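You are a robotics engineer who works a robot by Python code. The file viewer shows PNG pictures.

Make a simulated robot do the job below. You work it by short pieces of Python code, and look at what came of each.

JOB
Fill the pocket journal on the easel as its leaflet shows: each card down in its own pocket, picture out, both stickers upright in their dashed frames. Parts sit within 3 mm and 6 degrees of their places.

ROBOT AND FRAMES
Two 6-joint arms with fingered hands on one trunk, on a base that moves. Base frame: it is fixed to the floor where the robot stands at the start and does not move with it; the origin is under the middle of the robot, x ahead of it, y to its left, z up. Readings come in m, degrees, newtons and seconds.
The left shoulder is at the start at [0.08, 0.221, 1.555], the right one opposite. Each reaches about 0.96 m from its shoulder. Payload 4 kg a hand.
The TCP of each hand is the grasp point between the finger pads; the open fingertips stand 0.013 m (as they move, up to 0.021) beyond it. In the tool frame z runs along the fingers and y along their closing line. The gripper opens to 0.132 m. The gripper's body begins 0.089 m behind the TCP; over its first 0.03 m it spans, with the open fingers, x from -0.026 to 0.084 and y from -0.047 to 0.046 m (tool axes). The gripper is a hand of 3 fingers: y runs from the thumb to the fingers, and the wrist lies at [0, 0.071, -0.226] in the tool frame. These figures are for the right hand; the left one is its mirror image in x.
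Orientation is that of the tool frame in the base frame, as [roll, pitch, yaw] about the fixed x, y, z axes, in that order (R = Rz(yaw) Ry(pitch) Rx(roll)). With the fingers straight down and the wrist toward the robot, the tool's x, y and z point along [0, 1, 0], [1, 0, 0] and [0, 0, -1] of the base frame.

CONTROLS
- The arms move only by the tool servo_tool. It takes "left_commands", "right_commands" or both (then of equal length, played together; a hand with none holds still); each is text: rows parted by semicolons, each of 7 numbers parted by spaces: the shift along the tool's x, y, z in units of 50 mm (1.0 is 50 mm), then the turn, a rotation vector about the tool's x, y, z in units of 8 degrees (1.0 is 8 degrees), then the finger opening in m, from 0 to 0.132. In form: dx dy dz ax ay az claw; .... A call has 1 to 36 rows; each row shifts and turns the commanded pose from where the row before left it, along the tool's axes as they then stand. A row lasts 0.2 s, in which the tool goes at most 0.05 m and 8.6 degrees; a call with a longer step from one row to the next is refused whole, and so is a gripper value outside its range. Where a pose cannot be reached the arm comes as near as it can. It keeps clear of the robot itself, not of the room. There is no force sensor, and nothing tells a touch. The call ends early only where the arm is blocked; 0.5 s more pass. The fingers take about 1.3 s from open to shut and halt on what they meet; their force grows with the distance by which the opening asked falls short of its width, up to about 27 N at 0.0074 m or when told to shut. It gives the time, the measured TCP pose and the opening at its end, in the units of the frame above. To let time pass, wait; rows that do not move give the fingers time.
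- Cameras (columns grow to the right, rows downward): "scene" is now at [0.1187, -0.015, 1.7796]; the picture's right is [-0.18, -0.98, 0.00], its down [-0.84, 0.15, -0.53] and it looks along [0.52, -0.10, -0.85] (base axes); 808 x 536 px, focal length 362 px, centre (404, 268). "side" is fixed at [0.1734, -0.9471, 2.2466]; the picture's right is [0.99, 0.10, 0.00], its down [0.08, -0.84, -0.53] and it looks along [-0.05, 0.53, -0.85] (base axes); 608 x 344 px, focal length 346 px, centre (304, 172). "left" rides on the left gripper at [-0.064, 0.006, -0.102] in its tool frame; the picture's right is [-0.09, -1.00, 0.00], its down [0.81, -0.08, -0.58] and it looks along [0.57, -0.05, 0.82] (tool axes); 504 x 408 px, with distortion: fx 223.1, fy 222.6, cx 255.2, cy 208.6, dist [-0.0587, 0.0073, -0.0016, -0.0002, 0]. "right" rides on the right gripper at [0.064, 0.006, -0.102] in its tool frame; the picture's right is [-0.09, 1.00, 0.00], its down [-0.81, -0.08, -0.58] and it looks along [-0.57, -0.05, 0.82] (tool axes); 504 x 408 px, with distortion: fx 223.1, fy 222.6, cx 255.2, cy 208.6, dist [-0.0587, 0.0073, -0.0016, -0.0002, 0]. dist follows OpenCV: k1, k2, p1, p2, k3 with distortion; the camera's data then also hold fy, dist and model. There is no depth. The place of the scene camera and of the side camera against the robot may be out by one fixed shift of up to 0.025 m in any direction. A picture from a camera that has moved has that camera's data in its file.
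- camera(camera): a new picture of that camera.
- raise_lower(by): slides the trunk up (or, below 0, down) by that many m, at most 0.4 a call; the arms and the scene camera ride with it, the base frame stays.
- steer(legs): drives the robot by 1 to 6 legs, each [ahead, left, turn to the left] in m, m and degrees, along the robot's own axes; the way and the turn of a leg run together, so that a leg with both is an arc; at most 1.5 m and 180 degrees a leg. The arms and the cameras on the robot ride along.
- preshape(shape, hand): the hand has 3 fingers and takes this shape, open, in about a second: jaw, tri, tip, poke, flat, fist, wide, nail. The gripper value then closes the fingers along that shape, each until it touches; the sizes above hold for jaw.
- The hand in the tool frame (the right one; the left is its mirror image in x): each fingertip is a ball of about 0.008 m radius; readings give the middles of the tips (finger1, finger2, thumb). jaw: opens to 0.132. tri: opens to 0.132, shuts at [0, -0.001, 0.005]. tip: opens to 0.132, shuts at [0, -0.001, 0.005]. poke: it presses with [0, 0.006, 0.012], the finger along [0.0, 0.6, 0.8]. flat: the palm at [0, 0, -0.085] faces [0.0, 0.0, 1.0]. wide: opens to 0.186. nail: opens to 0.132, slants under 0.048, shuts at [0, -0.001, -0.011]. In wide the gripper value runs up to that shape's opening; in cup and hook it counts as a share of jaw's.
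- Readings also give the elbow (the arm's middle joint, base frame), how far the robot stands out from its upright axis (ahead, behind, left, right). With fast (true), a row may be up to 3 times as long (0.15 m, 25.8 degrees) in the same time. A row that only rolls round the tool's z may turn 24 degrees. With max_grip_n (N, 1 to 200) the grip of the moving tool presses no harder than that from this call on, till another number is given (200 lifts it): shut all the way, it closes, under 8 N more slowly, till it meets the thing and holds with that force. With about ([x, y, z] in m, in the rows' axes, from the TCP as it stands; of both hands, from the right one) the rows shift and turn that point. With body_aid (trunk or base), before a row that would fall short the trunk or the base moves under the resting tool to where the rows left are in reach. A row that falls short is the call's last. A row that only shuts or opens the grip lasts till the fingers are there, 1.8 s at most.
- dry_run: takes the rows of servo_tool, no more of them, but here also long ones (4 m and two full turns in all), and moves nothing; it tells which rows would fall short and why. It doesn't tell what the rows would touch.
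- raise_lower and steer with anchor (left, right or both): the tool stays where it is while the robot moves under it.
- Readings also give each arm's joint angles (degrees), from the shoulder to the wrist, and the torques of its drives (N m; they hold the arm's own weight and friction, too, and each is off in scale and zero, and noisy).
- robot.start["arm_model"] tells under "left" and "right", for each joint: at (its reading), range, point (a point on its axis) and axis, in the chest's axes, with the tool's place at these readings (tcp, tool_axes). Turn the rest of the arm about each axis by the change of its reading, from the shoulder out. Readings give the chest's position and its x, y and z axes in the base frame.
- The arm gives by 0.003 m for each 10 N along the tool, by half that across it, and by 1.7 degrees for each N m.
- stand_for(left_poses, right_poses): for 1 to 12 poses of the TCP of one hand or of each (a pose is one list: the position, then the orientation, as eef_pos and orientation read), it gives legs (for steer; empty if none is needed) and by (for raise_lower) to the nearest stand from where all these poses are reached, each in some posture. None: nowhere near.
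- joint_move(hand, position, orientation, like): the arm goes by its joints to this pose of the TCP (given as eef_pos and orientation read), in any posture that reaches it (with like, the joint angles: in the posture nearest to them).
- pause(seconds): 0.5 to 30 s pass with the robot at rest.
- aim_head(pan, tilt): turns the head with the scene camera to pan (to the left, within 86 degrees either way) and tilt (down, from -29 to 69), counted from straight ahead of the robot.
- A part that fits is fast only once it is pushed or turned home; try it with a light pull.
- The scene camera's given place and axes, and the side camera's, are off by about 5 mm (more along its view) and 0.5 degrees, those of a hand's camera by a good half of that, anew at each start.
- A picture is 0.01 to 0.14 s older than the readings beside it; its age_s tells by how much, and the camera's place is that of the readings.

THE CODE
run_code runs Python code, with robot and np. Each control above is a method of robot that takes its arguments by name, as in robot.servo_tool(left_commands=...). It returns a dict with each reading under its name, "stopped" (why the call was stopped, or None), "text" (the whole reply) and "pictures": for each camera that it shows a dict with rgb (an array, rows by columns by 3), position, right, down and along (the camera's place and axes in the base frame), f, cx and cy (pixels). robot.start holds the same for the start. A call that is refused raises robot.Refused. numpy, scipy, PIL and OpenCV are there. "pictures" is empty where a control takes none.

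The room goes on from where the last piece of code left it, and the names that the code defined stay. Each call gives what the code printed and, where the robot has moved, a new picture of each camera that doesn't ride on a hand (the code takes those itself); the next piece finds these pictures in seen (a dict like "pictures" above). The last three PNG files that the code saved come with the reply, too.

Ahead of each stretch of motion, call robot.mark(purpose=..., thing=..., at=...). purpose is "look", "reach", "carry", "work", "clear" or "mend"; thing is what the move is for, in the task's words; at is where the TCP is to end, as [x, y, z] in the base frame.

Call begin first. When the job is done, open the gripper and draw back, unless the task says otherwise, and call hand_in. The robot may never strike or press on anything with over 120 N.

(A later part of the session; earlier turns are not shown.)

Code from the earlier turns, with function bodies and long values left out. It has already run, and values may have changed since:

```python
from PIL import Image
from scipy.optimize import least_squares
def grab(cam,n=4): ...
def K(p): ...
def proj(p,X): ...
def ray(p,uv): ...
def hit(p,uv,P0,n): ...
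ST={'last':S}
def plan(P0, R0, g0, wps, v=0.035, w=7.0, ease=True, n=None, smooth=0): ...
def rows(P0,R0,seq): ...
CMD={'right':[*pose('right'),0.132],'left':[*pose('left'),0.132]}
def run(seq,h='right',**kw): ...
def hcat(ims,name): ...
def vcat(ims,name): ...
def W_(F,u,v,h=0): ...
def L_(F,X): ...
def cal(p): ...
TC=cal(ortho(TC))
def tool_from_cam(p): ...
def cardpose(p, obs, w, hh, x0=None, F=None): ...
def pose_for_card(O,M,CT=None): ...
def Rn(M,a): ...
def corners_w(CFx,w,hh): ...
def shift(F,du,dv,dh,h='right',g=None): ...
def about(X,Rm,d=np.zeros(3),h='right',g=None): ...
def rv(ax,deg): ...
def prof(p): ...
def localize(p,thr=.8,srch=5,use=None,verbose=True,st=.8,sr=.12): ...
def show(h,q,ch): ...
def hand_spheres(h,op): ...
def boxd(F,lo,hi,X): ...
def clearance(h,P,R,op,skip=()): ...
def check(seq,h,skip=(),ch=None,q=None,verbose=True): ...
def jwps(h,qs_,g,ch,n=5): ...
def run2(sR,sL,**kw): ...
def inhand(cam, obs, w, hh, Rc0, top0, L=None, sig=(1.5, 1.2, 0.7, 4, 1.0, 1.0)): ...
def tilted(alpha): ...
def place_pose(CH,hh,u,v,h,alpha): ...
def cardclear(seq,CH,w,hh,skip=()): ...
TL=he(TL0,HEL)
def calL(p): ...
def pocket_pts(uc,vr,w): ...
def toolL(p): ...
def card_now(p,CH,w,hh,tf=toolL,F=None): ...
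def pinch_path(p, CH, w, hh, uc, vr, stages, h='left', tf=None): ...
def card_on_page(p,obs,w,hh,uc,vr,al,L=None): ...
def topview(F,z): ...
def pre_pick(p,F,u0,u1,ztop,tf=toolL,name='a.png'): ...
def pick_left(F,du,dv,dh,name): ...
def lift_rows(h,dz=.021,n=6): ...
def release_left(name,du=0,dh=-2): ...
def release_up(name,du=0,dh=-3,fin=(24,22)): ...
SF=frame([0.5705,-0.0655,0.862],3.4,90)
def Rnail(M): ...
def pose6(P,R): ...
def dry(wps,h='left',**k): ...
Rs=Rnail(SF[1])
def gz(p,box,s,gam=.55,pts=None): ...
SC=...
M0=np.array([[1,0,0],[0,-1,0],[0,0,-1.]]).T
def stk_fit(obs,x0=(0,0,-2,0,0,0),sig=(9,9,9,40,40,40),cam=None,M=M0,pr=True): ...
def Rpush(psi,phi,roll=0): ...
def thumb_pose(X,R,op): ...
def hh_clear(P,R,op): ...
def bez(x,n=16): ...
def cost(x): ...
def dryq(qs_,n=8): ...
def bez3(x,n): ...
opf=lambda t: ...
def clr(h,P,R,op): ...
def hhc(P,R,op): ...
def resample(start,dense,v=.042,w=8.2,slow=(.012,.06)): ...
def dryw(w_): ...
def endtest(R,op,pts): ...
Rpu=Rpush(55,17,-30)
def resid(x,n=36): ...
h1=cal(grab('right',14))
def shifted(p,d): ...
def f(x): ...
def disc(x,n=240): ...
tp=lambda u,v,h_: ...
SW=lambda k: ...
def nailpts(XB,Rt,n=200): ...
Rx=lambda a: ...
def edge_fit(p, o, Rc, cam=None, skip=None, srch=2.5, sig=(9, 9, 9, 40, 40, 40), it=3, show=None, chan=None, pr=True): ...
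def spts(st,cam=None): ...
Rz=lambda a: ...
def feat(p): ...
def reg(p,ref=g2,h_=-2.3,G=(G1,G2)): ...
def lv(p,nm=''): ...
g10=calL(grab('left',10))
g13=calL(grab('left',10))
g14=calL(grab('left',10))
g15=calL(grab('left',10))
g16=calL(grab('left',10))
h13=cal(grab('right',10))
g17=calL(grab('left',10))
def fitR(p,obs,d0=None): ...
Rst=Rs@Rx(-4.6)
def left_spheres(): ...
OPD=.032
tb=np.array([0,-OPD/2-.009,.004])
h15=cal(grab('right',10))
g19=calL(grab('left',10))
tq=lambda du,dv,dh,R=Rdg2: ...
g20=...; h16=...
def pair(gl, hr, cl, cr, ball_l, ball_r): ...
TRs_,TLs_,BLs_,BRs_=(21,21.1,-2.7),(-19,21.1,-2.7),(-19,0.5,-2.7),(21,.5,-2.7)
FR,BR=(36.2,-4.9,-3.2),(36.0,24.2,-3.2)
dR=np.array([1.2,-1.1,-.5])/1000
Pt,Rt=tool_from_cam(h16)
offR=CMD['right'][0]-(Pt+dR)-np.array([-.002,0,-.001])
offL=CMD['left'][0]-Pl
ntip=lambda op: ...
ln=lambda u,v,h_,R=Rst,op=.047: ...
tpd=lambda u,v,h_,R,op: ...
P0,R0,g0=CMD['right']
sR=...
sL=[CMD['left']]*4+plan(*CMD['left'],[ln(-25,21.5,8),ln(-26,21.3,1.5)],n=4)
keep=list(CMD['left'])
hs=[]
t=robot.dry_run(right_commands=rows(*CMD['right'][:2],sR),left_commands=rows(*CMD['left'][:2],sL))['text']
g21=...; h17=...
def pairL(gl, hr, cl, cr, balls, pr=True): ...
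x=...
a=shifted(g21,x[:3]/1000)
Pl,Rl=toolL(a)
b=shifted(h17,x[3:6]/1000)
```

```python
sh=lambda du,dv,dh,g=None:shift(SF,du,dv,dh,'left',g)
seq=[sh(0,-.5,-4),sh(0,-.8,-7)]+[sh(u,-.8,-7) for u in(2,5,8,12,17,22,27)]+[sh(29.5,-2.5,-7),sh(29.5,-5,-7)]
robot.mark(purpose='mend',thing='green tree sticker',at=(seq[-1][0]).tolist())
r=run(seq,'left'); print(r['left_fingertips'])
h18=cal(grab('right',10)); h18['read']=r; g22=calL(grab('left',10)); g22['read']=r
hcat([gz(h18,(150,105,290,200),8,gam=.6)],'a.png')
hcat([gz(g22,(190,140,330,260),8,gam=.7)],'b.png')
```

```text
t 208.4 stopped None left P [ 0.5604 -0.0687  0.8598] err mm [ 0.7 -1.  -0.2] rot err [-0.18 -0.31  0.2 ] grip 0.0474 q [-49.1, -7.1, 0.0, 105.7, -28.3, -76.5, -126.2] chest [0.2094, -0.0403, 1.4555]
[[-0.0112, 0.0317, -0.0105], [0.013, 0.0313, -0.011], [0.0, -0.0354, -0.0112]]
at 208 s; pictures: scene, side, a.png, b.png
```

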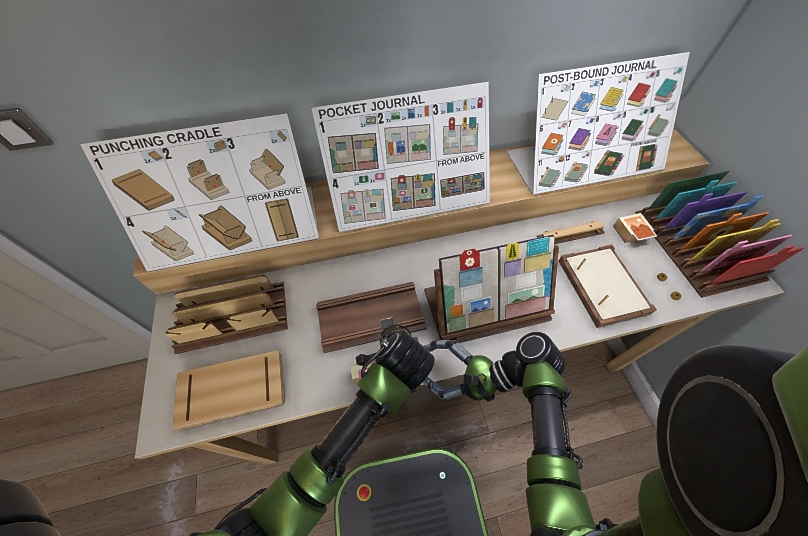

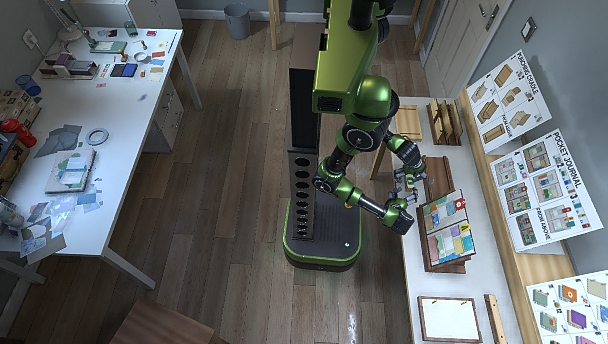

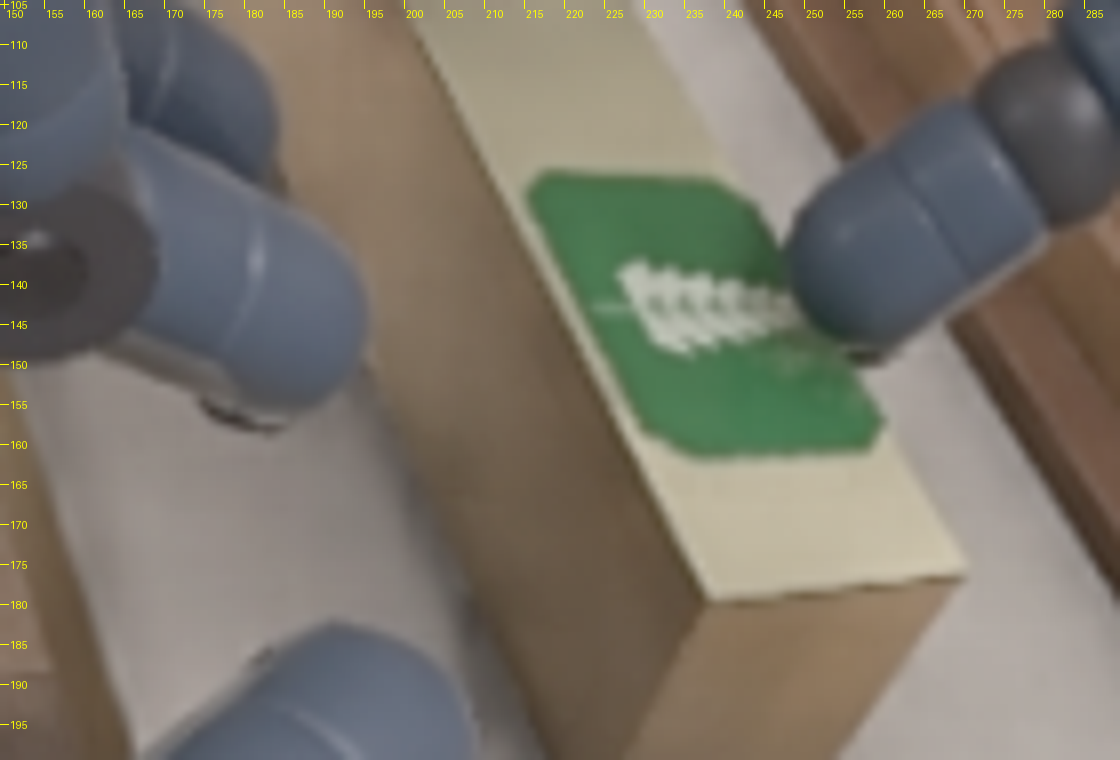

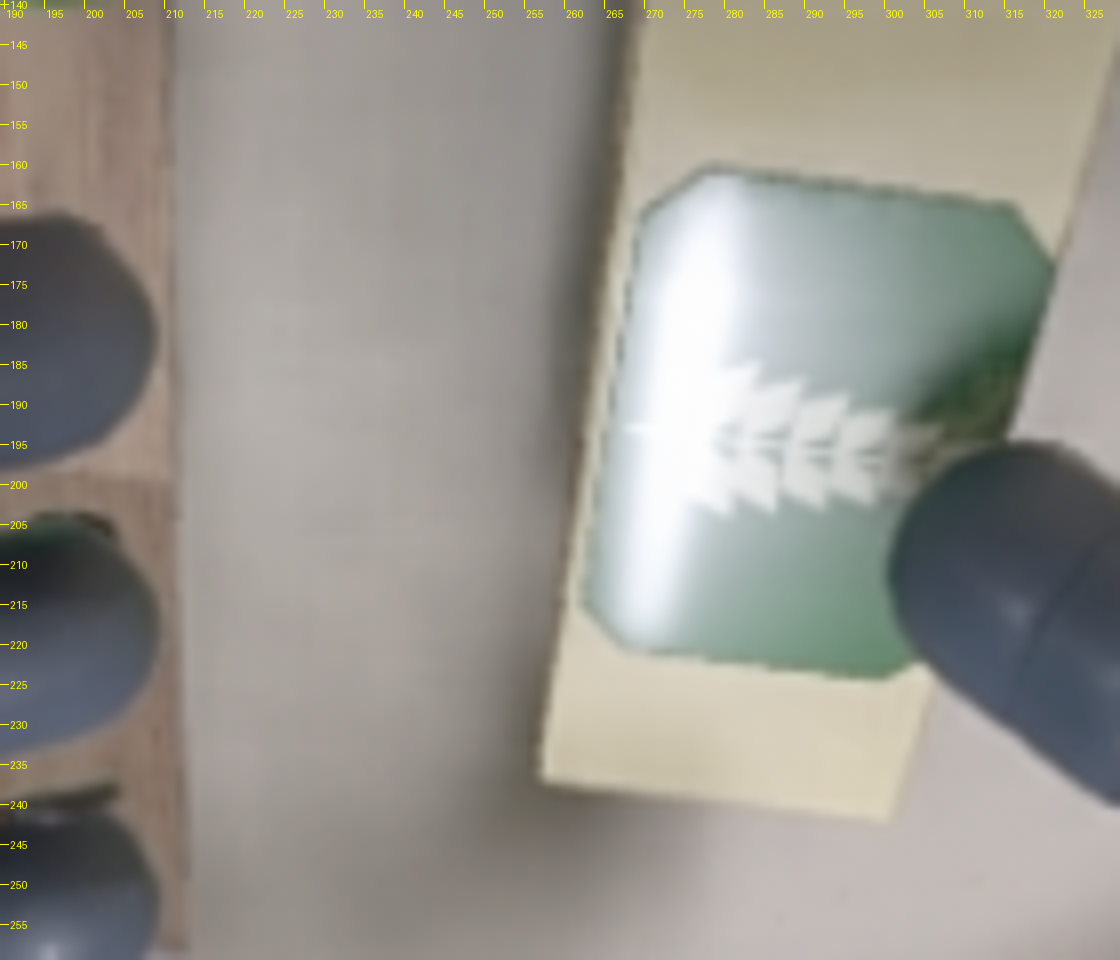

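```python
for nm,p,uv in[('g10',g10,(242.3,190)),('g13',g13,(242.5,190)),('g14',g14,(243,190)),('g15',g15,(255.2,195)),('g16',g16,(238.5,195)),('g17',g17,(255.5,190)),('g21',g21,(274,210)),('g22',g22,(273.5,195))]:
    d=ray(p,uv); print(nm,np.degrees(np.arctan2(d@SF[1][:,1],-d[2])).round(2),end='; ')
print()
ims=[gz(h1,(130,170,210,250),5,gam=.6),gz(g17,(262,180,342,260),5,gam=.6),gz(g22,(295,180,375,260),5,gam=.6)]
hcat(ims,'a.png')
hcat([gz(h17,(230,95,265,125),12,gam=.5),gz(h13,(236,122,271,152),12,gam=.5),gz(h18,(243,125,278,155),12,gam=.5)],'b.png')
```

```text
g10 4.18; g13 4.73; g14 5.14; g15 4.54; g16 -0.22; g17 4.68; g21 4.99; g22 4.22;
at 208 s; pictures: a.png, b.png
```

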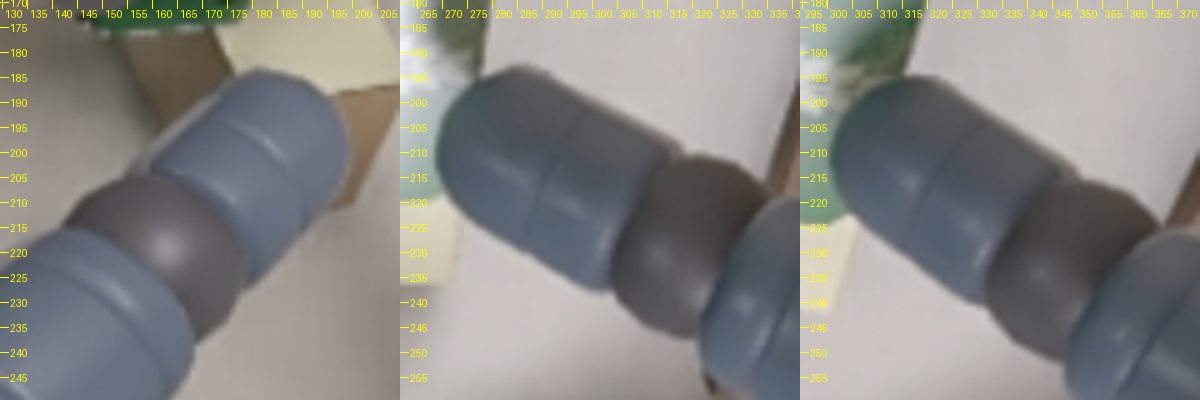

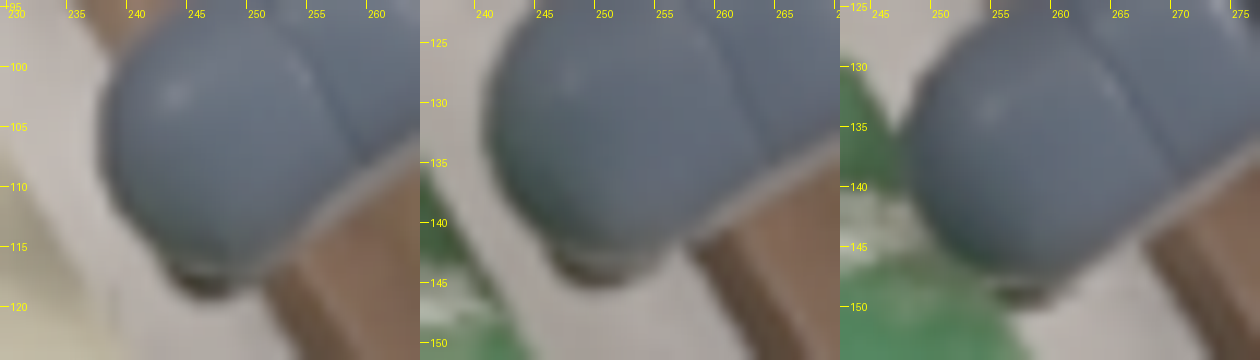

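```python
def slant(cam,a,b):
    A=hit(cam,a,np.zeros(3),np.array([1.,0,0])); B=hit(cam,b,np.zeros(3),np.array([1.,0,0])); d=(A-B)*1000; return (A*1000).round(1),(B*1000).round(1),np.degrees(np.arctan2(d[1],d[2])).round(1),np.linalg.norm(d).round(1)
print('R jaw .061',slant(TC,(183.4,200.4),(158.5,223.5)))
print('R jaw .032',slant(TC,(208.3,197.6),(181.5,219.5)))
print('L nail .017',slant(TL,(285.7,210.2),(320,228.8)))
print('L nail .029',slant(TL,(297,211),(329.5,231.3)))
print('L nail .047',slant(TL,(317.5,212),(347,233.7)))
```

```text
R jaw .061 (array([  0. , -39.5,   3.7]), array([  0. , -47. , -16.2]), np.float64(20.6), np.float64(21.2))
R jaw .032 (array([  0. , -25.4,   4.5]), array([  0. , -35.7, -14.3]), np.float64(29.0), np.float64(21.4))
L nail .017 (array([  0. , -16.9, -12.1]), array([  0. , -32.5, -25.9]), np.float64(48.4), np.float64(20.8))
L nail .029 (array([  0. , -23.1, -12.1]), array([  0. , -36.9, -27.3]), np.float64(42.1), np.float64(20.6))
L nail .047 (array([  0. , -34.5, -11.5]), array([  0. , -45.5, -28.3]), np.float64(33.2), np.float64(20.0))
at 208 s; pictures: none, as the robot has not moved
```

```python
offL=np.array([.0,.0013,.0005])
fb=lambda op:np.array([0,op/2+.0082,-.0106])
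Ren=Rs@Rx(3)
lf=lambda u,v,h_,R=Ren,op=.041:(W_(SF,u,v,h_)-R@fb(op)+offL,R,op)
P0,R0,g0=CMD['left']
seq=plan(P0,R0,g0,[sh(0,3.5,2),sh(-3,5,12),lf(-55,-22,22),lf(-67.6,-22,14)],v=.016,smooth=1)
Q=check(seq,'left',skip=('block',))
robot.mark(purpose='reach',thing='pink flower sticker',at=(seq[-1][0]).tolist())
r=run(seq,'left'); print(r['left_fingertips'])
h19=cal(grab('right',12)); h19['read']=r; k1=calL(grab('left',10)); k1['read']=r
hcat([gz(h19,(150,55,260,130),11,gam=.6)],'a.png')
hcat([gz(k1,(190,130,340,290),7,gam=.7)],'b.png')
```

```text
left 7 rows; clearance (28.2, 'table', 0, 'row', 0) ik err 0.0 q min [ -48.  -16.  106.  -32.  -77. -131.] max [ -41.   -7.  113.  -28.  -67. -128.]
t 210.4 stopped None left P [0.5742 0.002  0.8658] err mm [ 0.5 -1.7 -1.6] rot err [0.09 0.11 0.1 ] grip 0.0411 q [-41.9, -16.3, 0.0, 113.3, -31.6, -67.3, -130.2] chest [0.2088, -0.0404, 1.4555]
[[-0.0123, 0.0293, -0.0104], [0.0121, 0.0293, -0.0109], [0.0002, -0.0284, -0.012]]
at 210 s; pictures: scene, side, a.png, b.png
```

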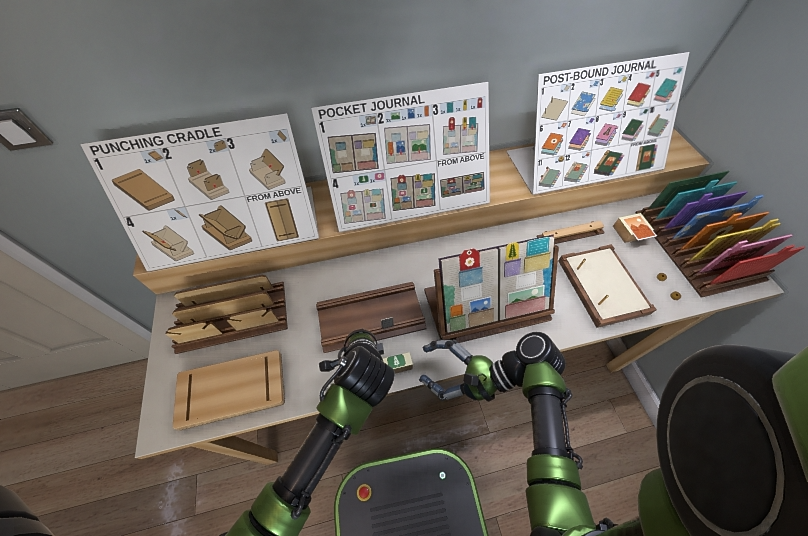

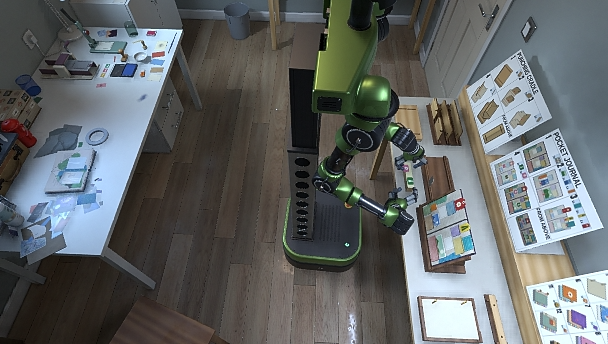

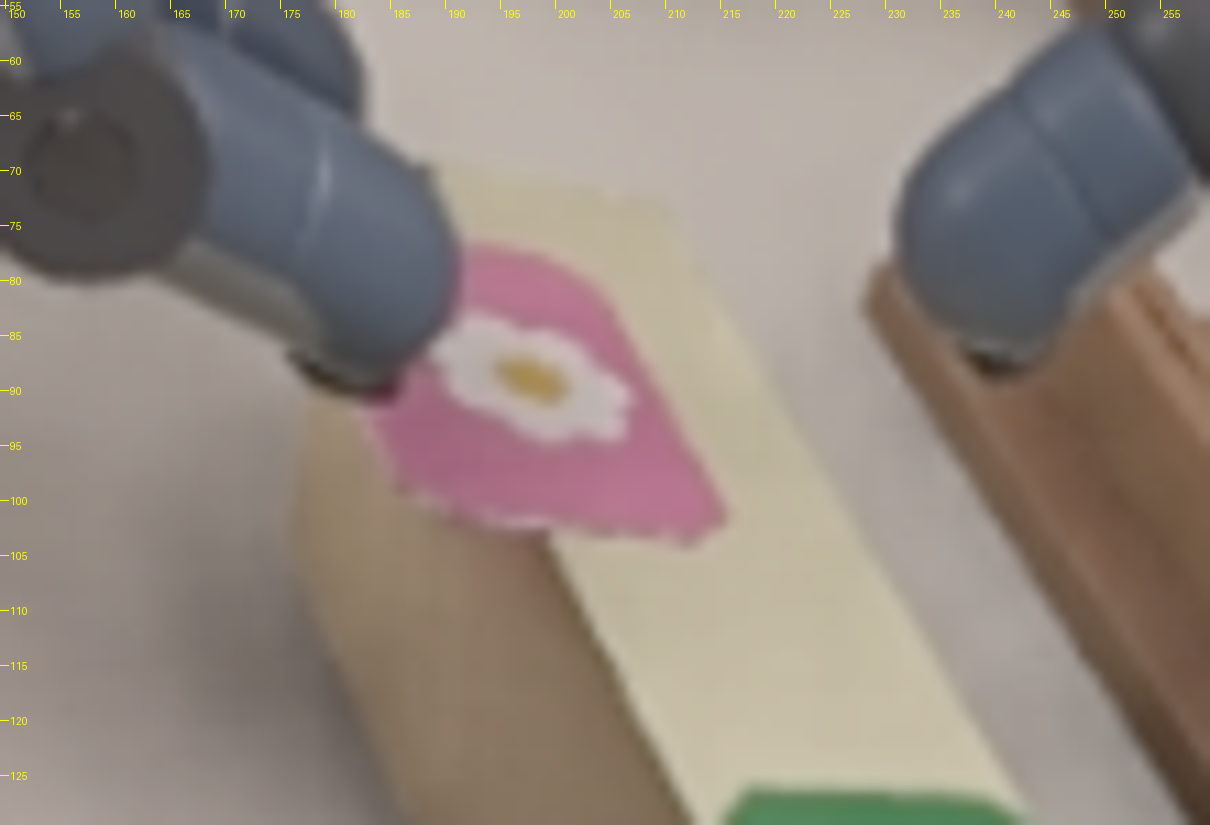

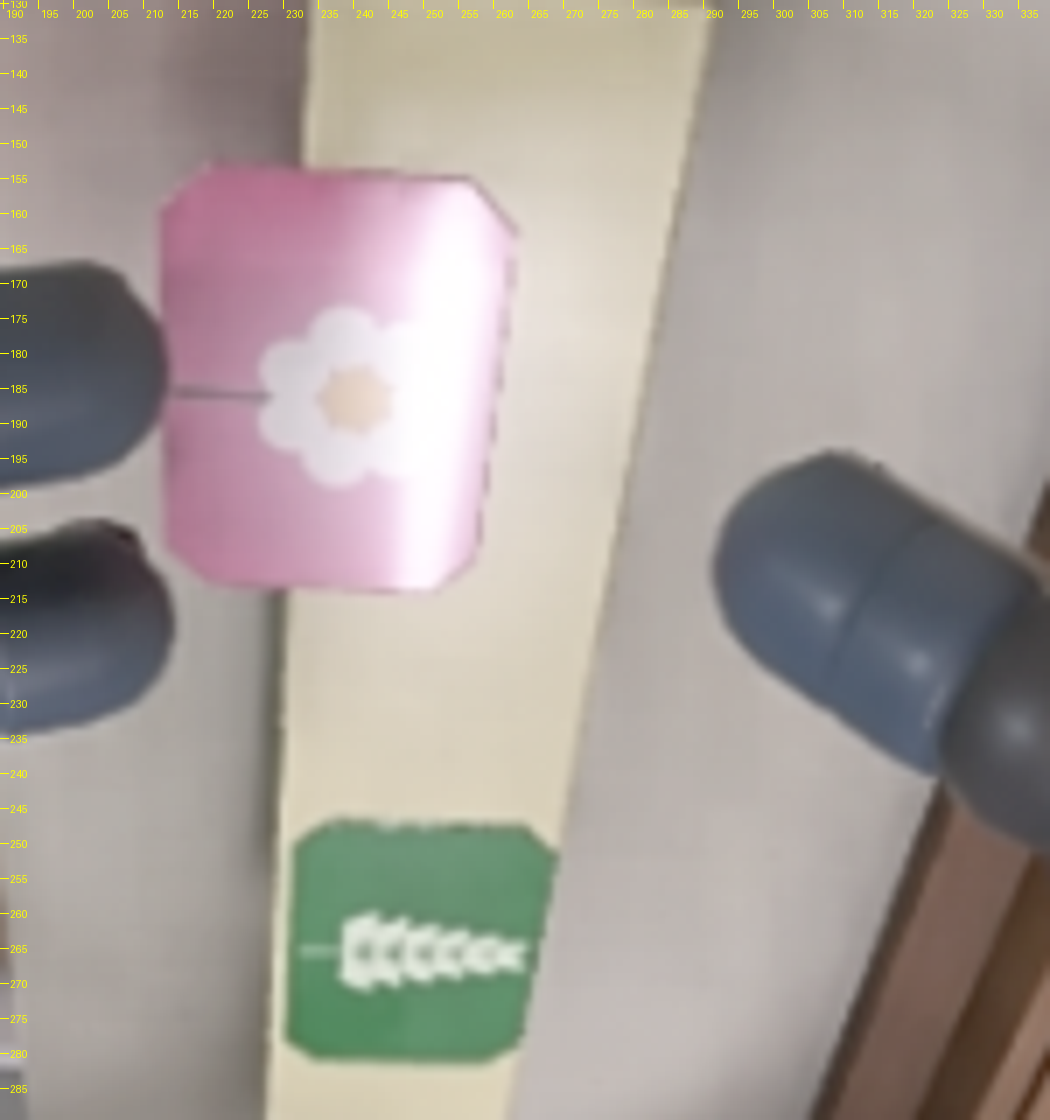

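```python
import inspect
print(CMD['left'], M0)
a=gz(k1,(150,110,350,290),5); b=gz(h19,(140,40,300,160),6)
a.save('a.png'); b.save('b.png')
Image.fromarray(k1['rgb']).resize((1008,816)).save('c.png')
```

```text
[array([0.5737, 0.0037, 0.8674]), array([[ 0.0593, -0.9969,  0.0522],
       [-0.9982, -0.0592,  0.0031],
       [ 0.    , -0.0523, -0.9986]]), 0.041] [[ 1.  0.  0.]
 [ 0. -1.  0.]
 [ 0.  0. -1.]]
at 210 s; pictures: a.png, b.png, c.png
```

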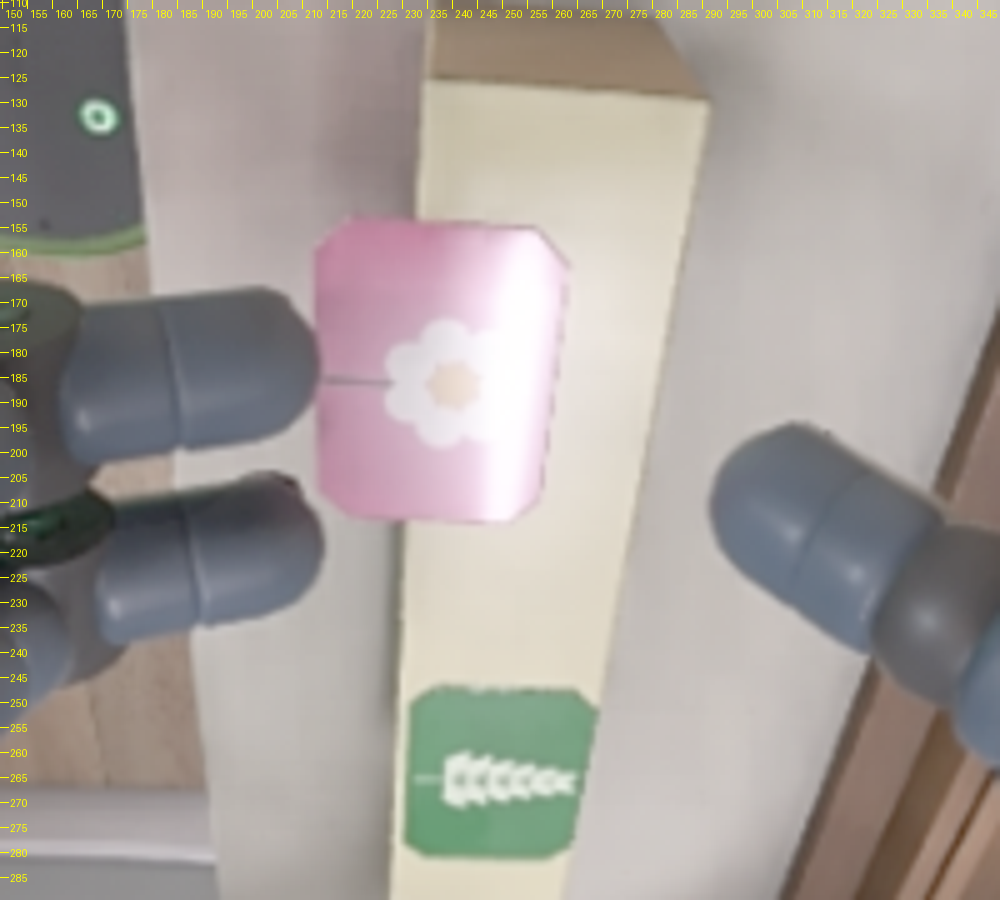

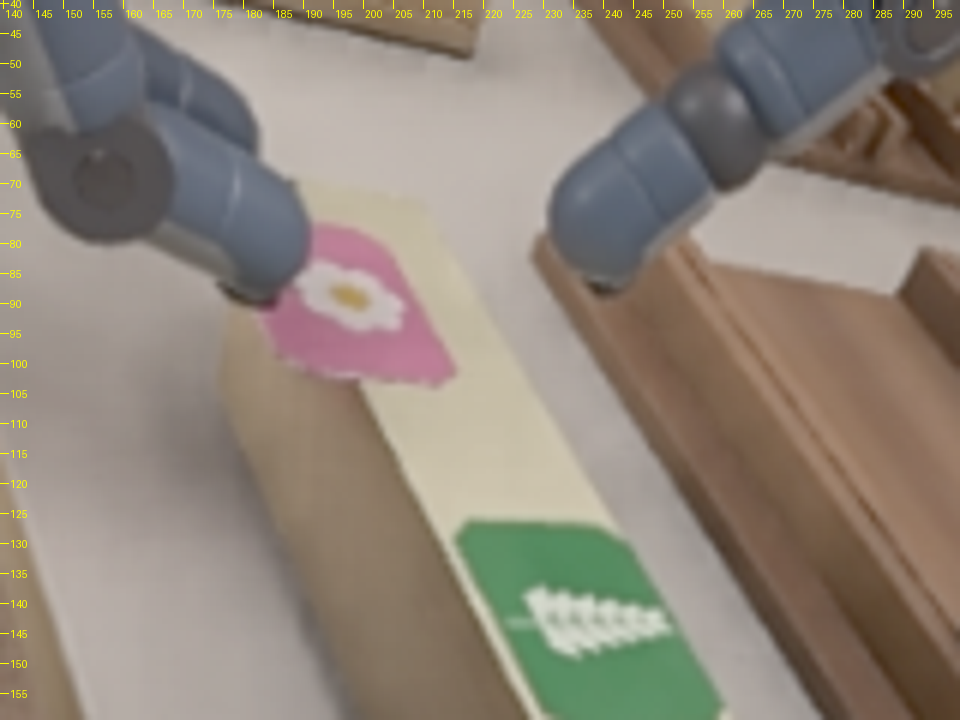

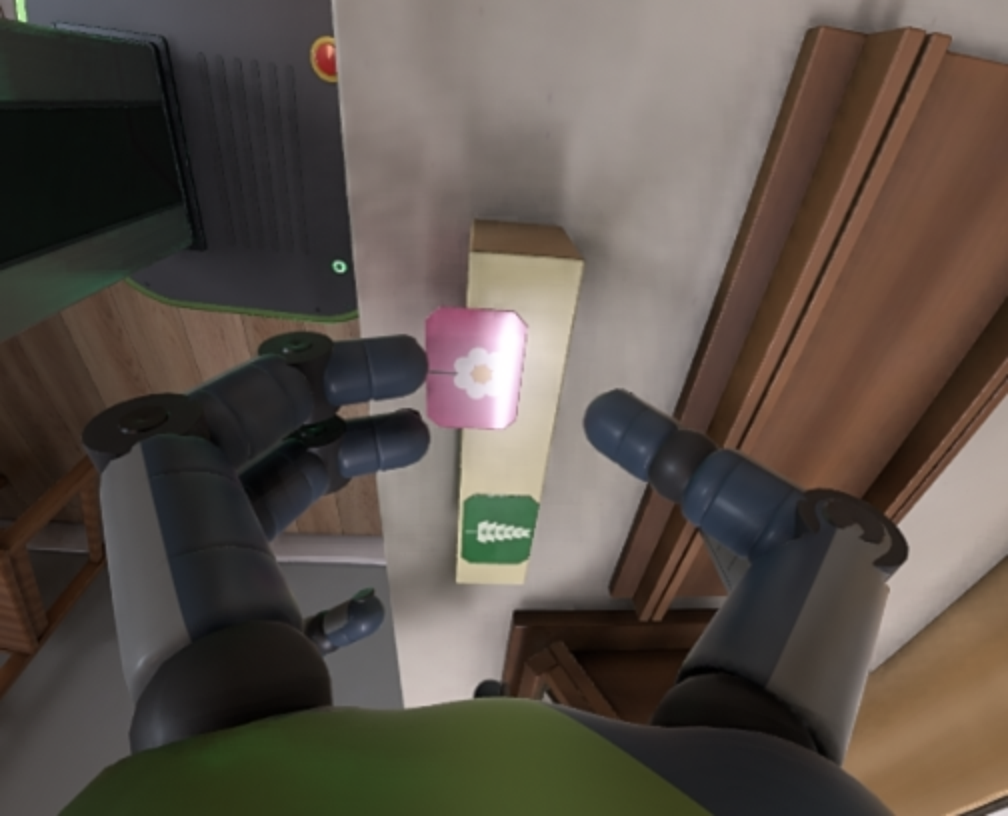

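```python
obs=dict(BLb=(212.3,160),BLs=(219.5,152.7),TLs=(257,155),TLt=(263.7,162.5),BRb=(213,208),BRs=(220,213),TRs=(251.5,214.3),TRt=(257.7,209.5))
Pl,Rl=toolL(k1)
print('tool in SF',L_(SF,Pl), 'M (SF axes in tool)',(Rl.T@SF[1]).round(3))
Mp=Rl.T@SF[1]
x0=Rl.T@(W_(SF,-67.6,-2,-2.7)-Pl)*1000; print(x0)
o,Rc=stk_fit(obs,x0=(*x0,0,0,0),sig=(9,9,9,.7,.7,10),M=Mp)
print('sticker in SF',L_(SF,Pl+Rl@o), (SF[1].T@Rl@Rc).round(3))
for k,c in SC.items(): print(k,(1000*o+Rc@np.array([*c,0])).round(1))
print('finger ball SF',L_(SF,Pl+Rl@fb(.041)))
r=ST['last']; print([k for k in r if 'tip' in k]); 
for k in r:
    if 'left' in k and 'tip' in k: print(k,r[k])
```

```text
tool in SF [-66.5026   8.9643   4.3121] M (SF axes in tool) [[ 1.     0.002  0.001]
 [ 0.002 -0.999 -0.051]
 [ 0.001  0.051 -0.999]]
[-1.1268 11.3043  6.4446]
pose [-1.74 10.52  6.14 -0.44 -0.08 -0.42] sd [0.3 0.1 0.5 0.5 0.5 0.2] res [ 0.1 -0.8 -0.3  0.5  0.3  0.5 -0.4 -0.3  0.5  0.  -0.5 -0.   0.1 -0.1  0.1  0.3]
sticker in SF [-68.2193  -1.2311  -2.3562] [[ 1.    -0.007  0.001]
 [ 0.007  1.     0.008]
 [-0.001 -0.008  1.   ]]
BLs [-21.7  20.9   5.5]
BLb [-18.   24.6   5.3]
BRb [14.6 24.4  5.4]
BRs [18.3 20.7  5.6]
TRs [18.2  0.1  6.8]
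TRt [14.5 -3.5  7. ]
TLt [-18.1  -3.4   6.9]
TLs [-21.8   0.3   6.7]
finger ball SF [-66.4522 -20.2374  13.4394]
['left_fingertips', 'right_fingertips']
left_fingertips [[-0.0123, 0.0293, -0.0104], [0.0121, 0.0293, -0.0109], [0.0002, -0.0284, -0.012]]
at 210 s; pictures: none, as the robot has not moved
```

```python
robot.mark(purpose='reach',thing='pink flower sticker',at=[float(x) for x in lf(-69,-16.5,6.2)[0]])
P,R,g=CMD['left']
s1=plan(P,R,g,[lf(-69,-22.3,6.2)],v=.003,n=4)
s2=plan(*s1[-1],[lf(-69,-16.5,6.2)],v=.002,n=4)
r=run(s1+s2,'left')
k2=calL(grab('left')); h20=cal(grab('right'))
gz(k2,(170,130,330,250),6).save('a.png'); gz(h20,(160,60,270,130),9).save('b.png')
print(r['left_fingertips'])
```

```text
t 212.5 stopped None left P [0.579  0.0029 0.8587] err mm [-0.1 -2.5 -0.9] rot err [0.09 0.11 0.1 ] grip 0.0408 q [-41.1, -15.9, 0.0, 111.8, -31.5, -65.9, -130.2] chest [0.2088, -0.0403, 1.4555]
[[-0.0123, 0.0293, -0.0104], [0.0121, 0.0293, -0.0109], [0.0002, -0.0284, -0.012]]
at 212 s; pictures: scene, side, a.png, b.png
```

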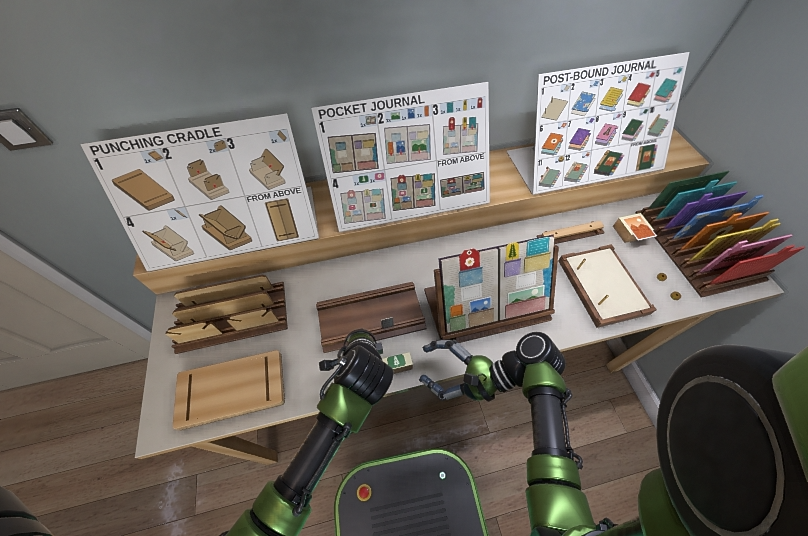

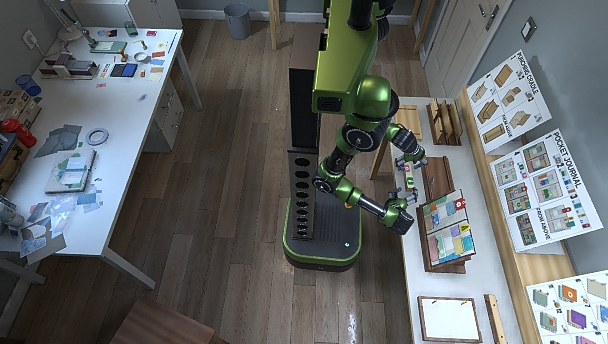

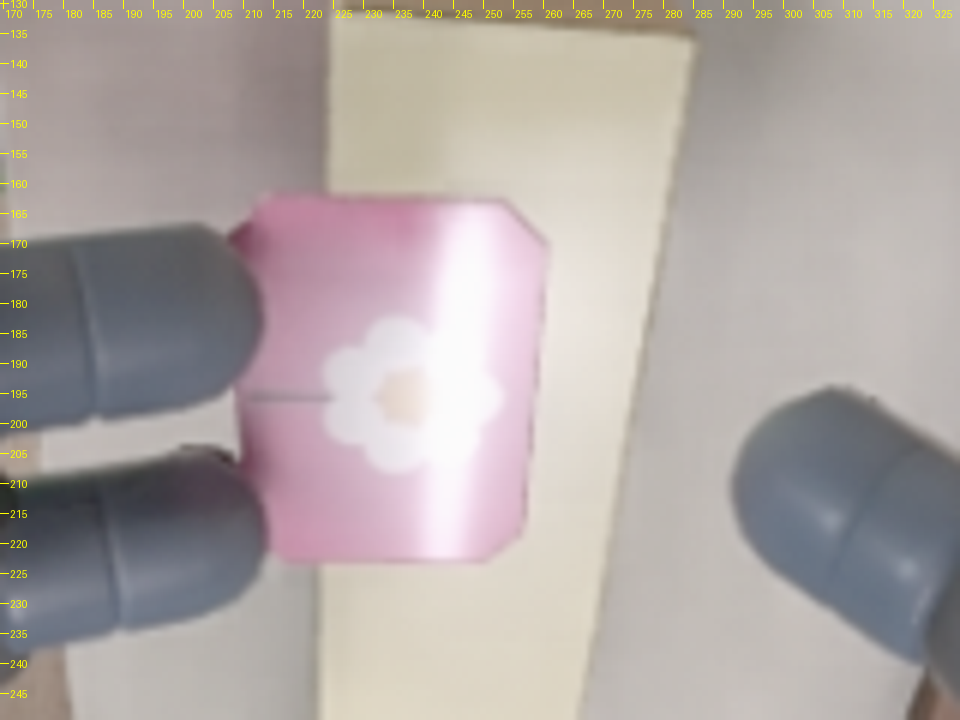

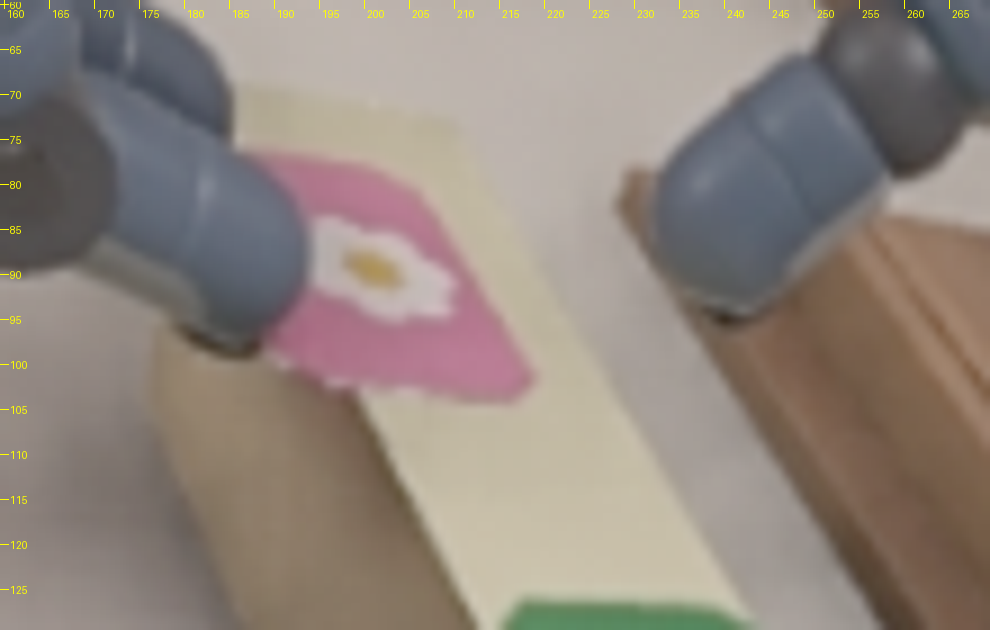

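```python
obs=dict(BLb=(207,168.3),BLs=(214,161.2),TLs=(253.3,162.8),TLt=(260.8,170),TRs=(250,222.8),TRt=(256.5,217.8))
Pl,Rl=toolL(k2); Mp=Rl.T@SF[1]
x0=Rl.T@(W_(SF,-67.6,1,-2.7)-Pl)*1000; print(x0)
o,Rc=stk_fit(obs,x0=(*x0,0,0,0),sig=(9,9,9,4,4,10),M=Mp)
print('sticker in SF',L_(SF,Pl+Rl@o), (SF[1].T@Rl@Rc).round(3))
for k,c in SC.items(): print(k,(1000*o+Rc@np.array([*c,0])).round(1))
o,Rc=stk_fit(obs,x0=(*x0,0,0,0),sig=(9,9,9,.5,.5,10),M=Mp)
for k,c in SC.items(): print(k,(1000*o+Rc@np.array([*c,0])).round(1))
print('finger ball SF',L_(SF,Pl+Rl@fb(.041)))
gz(k2,(185,155,235,230),12,gam=.45).save('a.png'); gz(h20,(170,80,210,110),22,gam=.45).save('b.png')
```

```text
[ 0.2866 12.5391 -2.4466]
pose [-0.16 11.74 -1.19 -0.11 -0.6  -1.84] sd [0.4 0.1 0.6 1.2 0.8 0.3] res [ 0.  -0.4 -0.1  0.4  0.5  0.2 -0.4 -0.3  0.1 -0.2 -0.1  0.3]
sticker in SF [-68.0497   1.8576  -3.9156] [[ 0.999 -0.033  0.009]
 [ 0.033  0.999  0.002]
 [-0.009 -0.002  1.   ]]
BLs [-19.8  22.6  -1.9]
BLb [-16.   26.2  -2.1]
BRb [16.6 25.2 -1.8]
BRs [20.2 21.4 -1.5]
TRs [19.5  0.8 -0.4]
TRt [15.7 -2.7 -0.3]
TLt [-16.9  -1.7  -0.6]
TLs [-20.5   2.1  -0.8]
pose [-0.02 11.75 -0.95 -0.06 -0.2  -1.91] sd [0.3 0.1 0.5 0.5 0.4 0.3] res [ 0.1 -0.4 -0.1  0.4  0.4  0.1 -0.5 -0.4  0.1 -0.1 -0.1  0.3]
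BLs [-19.7  22.7  -1.5]
BLb [-15.9  26.2  -1.7]
BRb [16.7 25.2 -1.6]
BRs [20.3 21.4 -1.4]
TRs [19.6  0.8 -0.4]
TRt [15.8 -2.7 -0.2]
TLt [-16.8  -1.7  -0.3]
TLs [-20.3   2.1  -0.5]
finger ball SF [-67.8578 -15.5581   4.6143]
at 212 s; pictures: a.png, b.png
```

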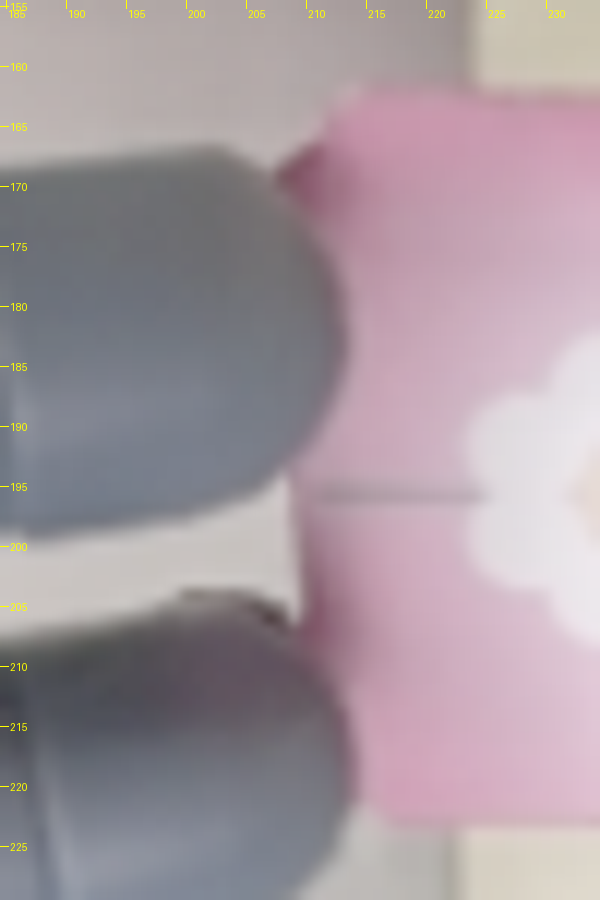

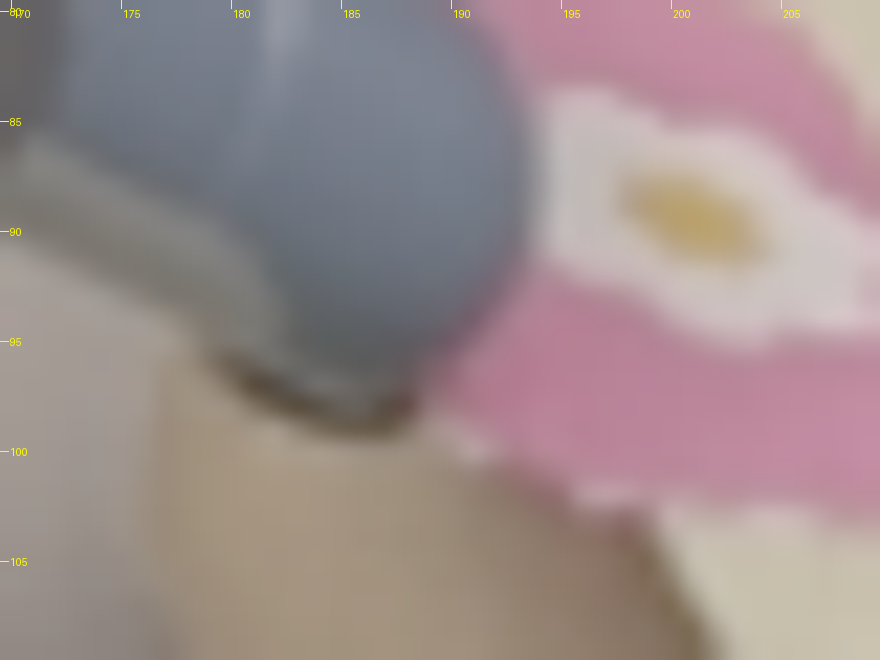

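```python
P,R,g=CMD['left']
s1=plan(P,R,g,[lf(-69,-16.7,4.8)],v=.002,n=2,ease=False)
s2=plan(*s1[-1],[lf(-69,-14.2,4.8)],v=.002,n=2,ease=False)
r=run(s1+[s1[-1]]+s2,'left')
k3=calL(grab('left')); h21=cal(grab('right'))
hcat([gz(k3,(185,150,270,232),8,gam=.5),gz(k2,(185,150,270,232),8,gam=.5)]).save('a.png'); vcat([gz(h21,(170,70,230,110),14,gam=.5),gz(h20,(170,70,230,110),14,gam=.5)]).save('b.png')
```

```text
t 213.8 stopped None left P [0.5816 0.0037 0.8571] err mm [ 0.2 -1.9 -1.1] rot err [0.09 0.11 0.1 ] grip 0.0408 q [-40.8, -15.7, 0.0, 111.3, -31.4, -65.5, -130.4] chest [0.2089, -0.0404, 1.4555]
Traceback (most recent call last):
  File "code165", line 6, in <module>
    hcat([gz(k3,(185,150,270,232),8,gam=.5),gz(k2,(185,150,270,232),8,gam=.5)]).save('a.png'); vcat([gz(h21,(170,70,230,110),14,gam=.5),gz(h20,(170,70,230,110),14,gam=.5)]).save('b.png')
    ~~~~^^^^^^^^^^^^^^^^^^^^^^^^^^^^^^^^^^^^^^^^^^^^^^^^^^^^^^^^^^^^^^^^^^^^^^^
TypeError: hcat() missing 1 required positional argument: 'name'
at 214 s; pictures: scene, side
```

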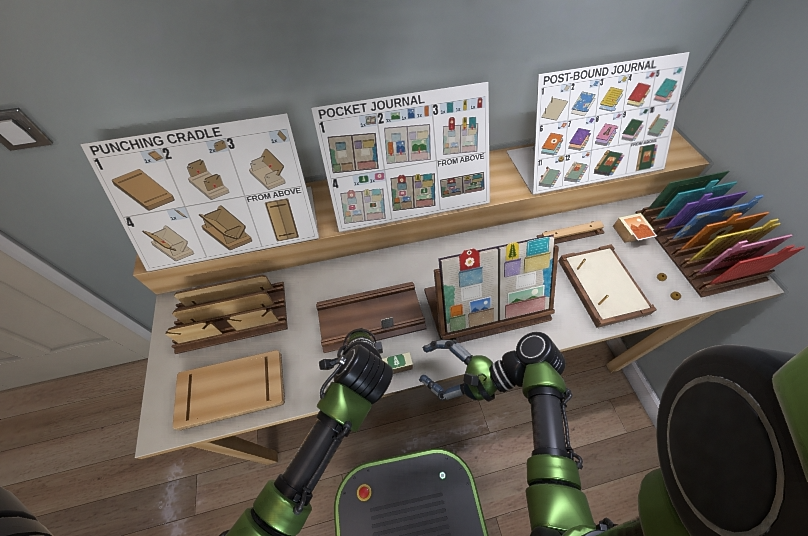

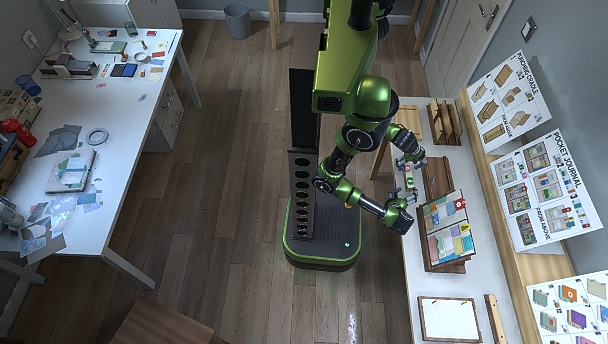

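```python
hcat([gz(k3,(185,150,270,232),8,gam=.5),gz(k2,(185,150,270,232),8,gam=.5)],'a.png'); vcat([gz(h21,(170,70,230,110),14,gam=.5),gz(h20,(170,70,230,110),14,gam=.5)],'b.png')
```

```text
at 214 s; pictures: a.png, b.png
```

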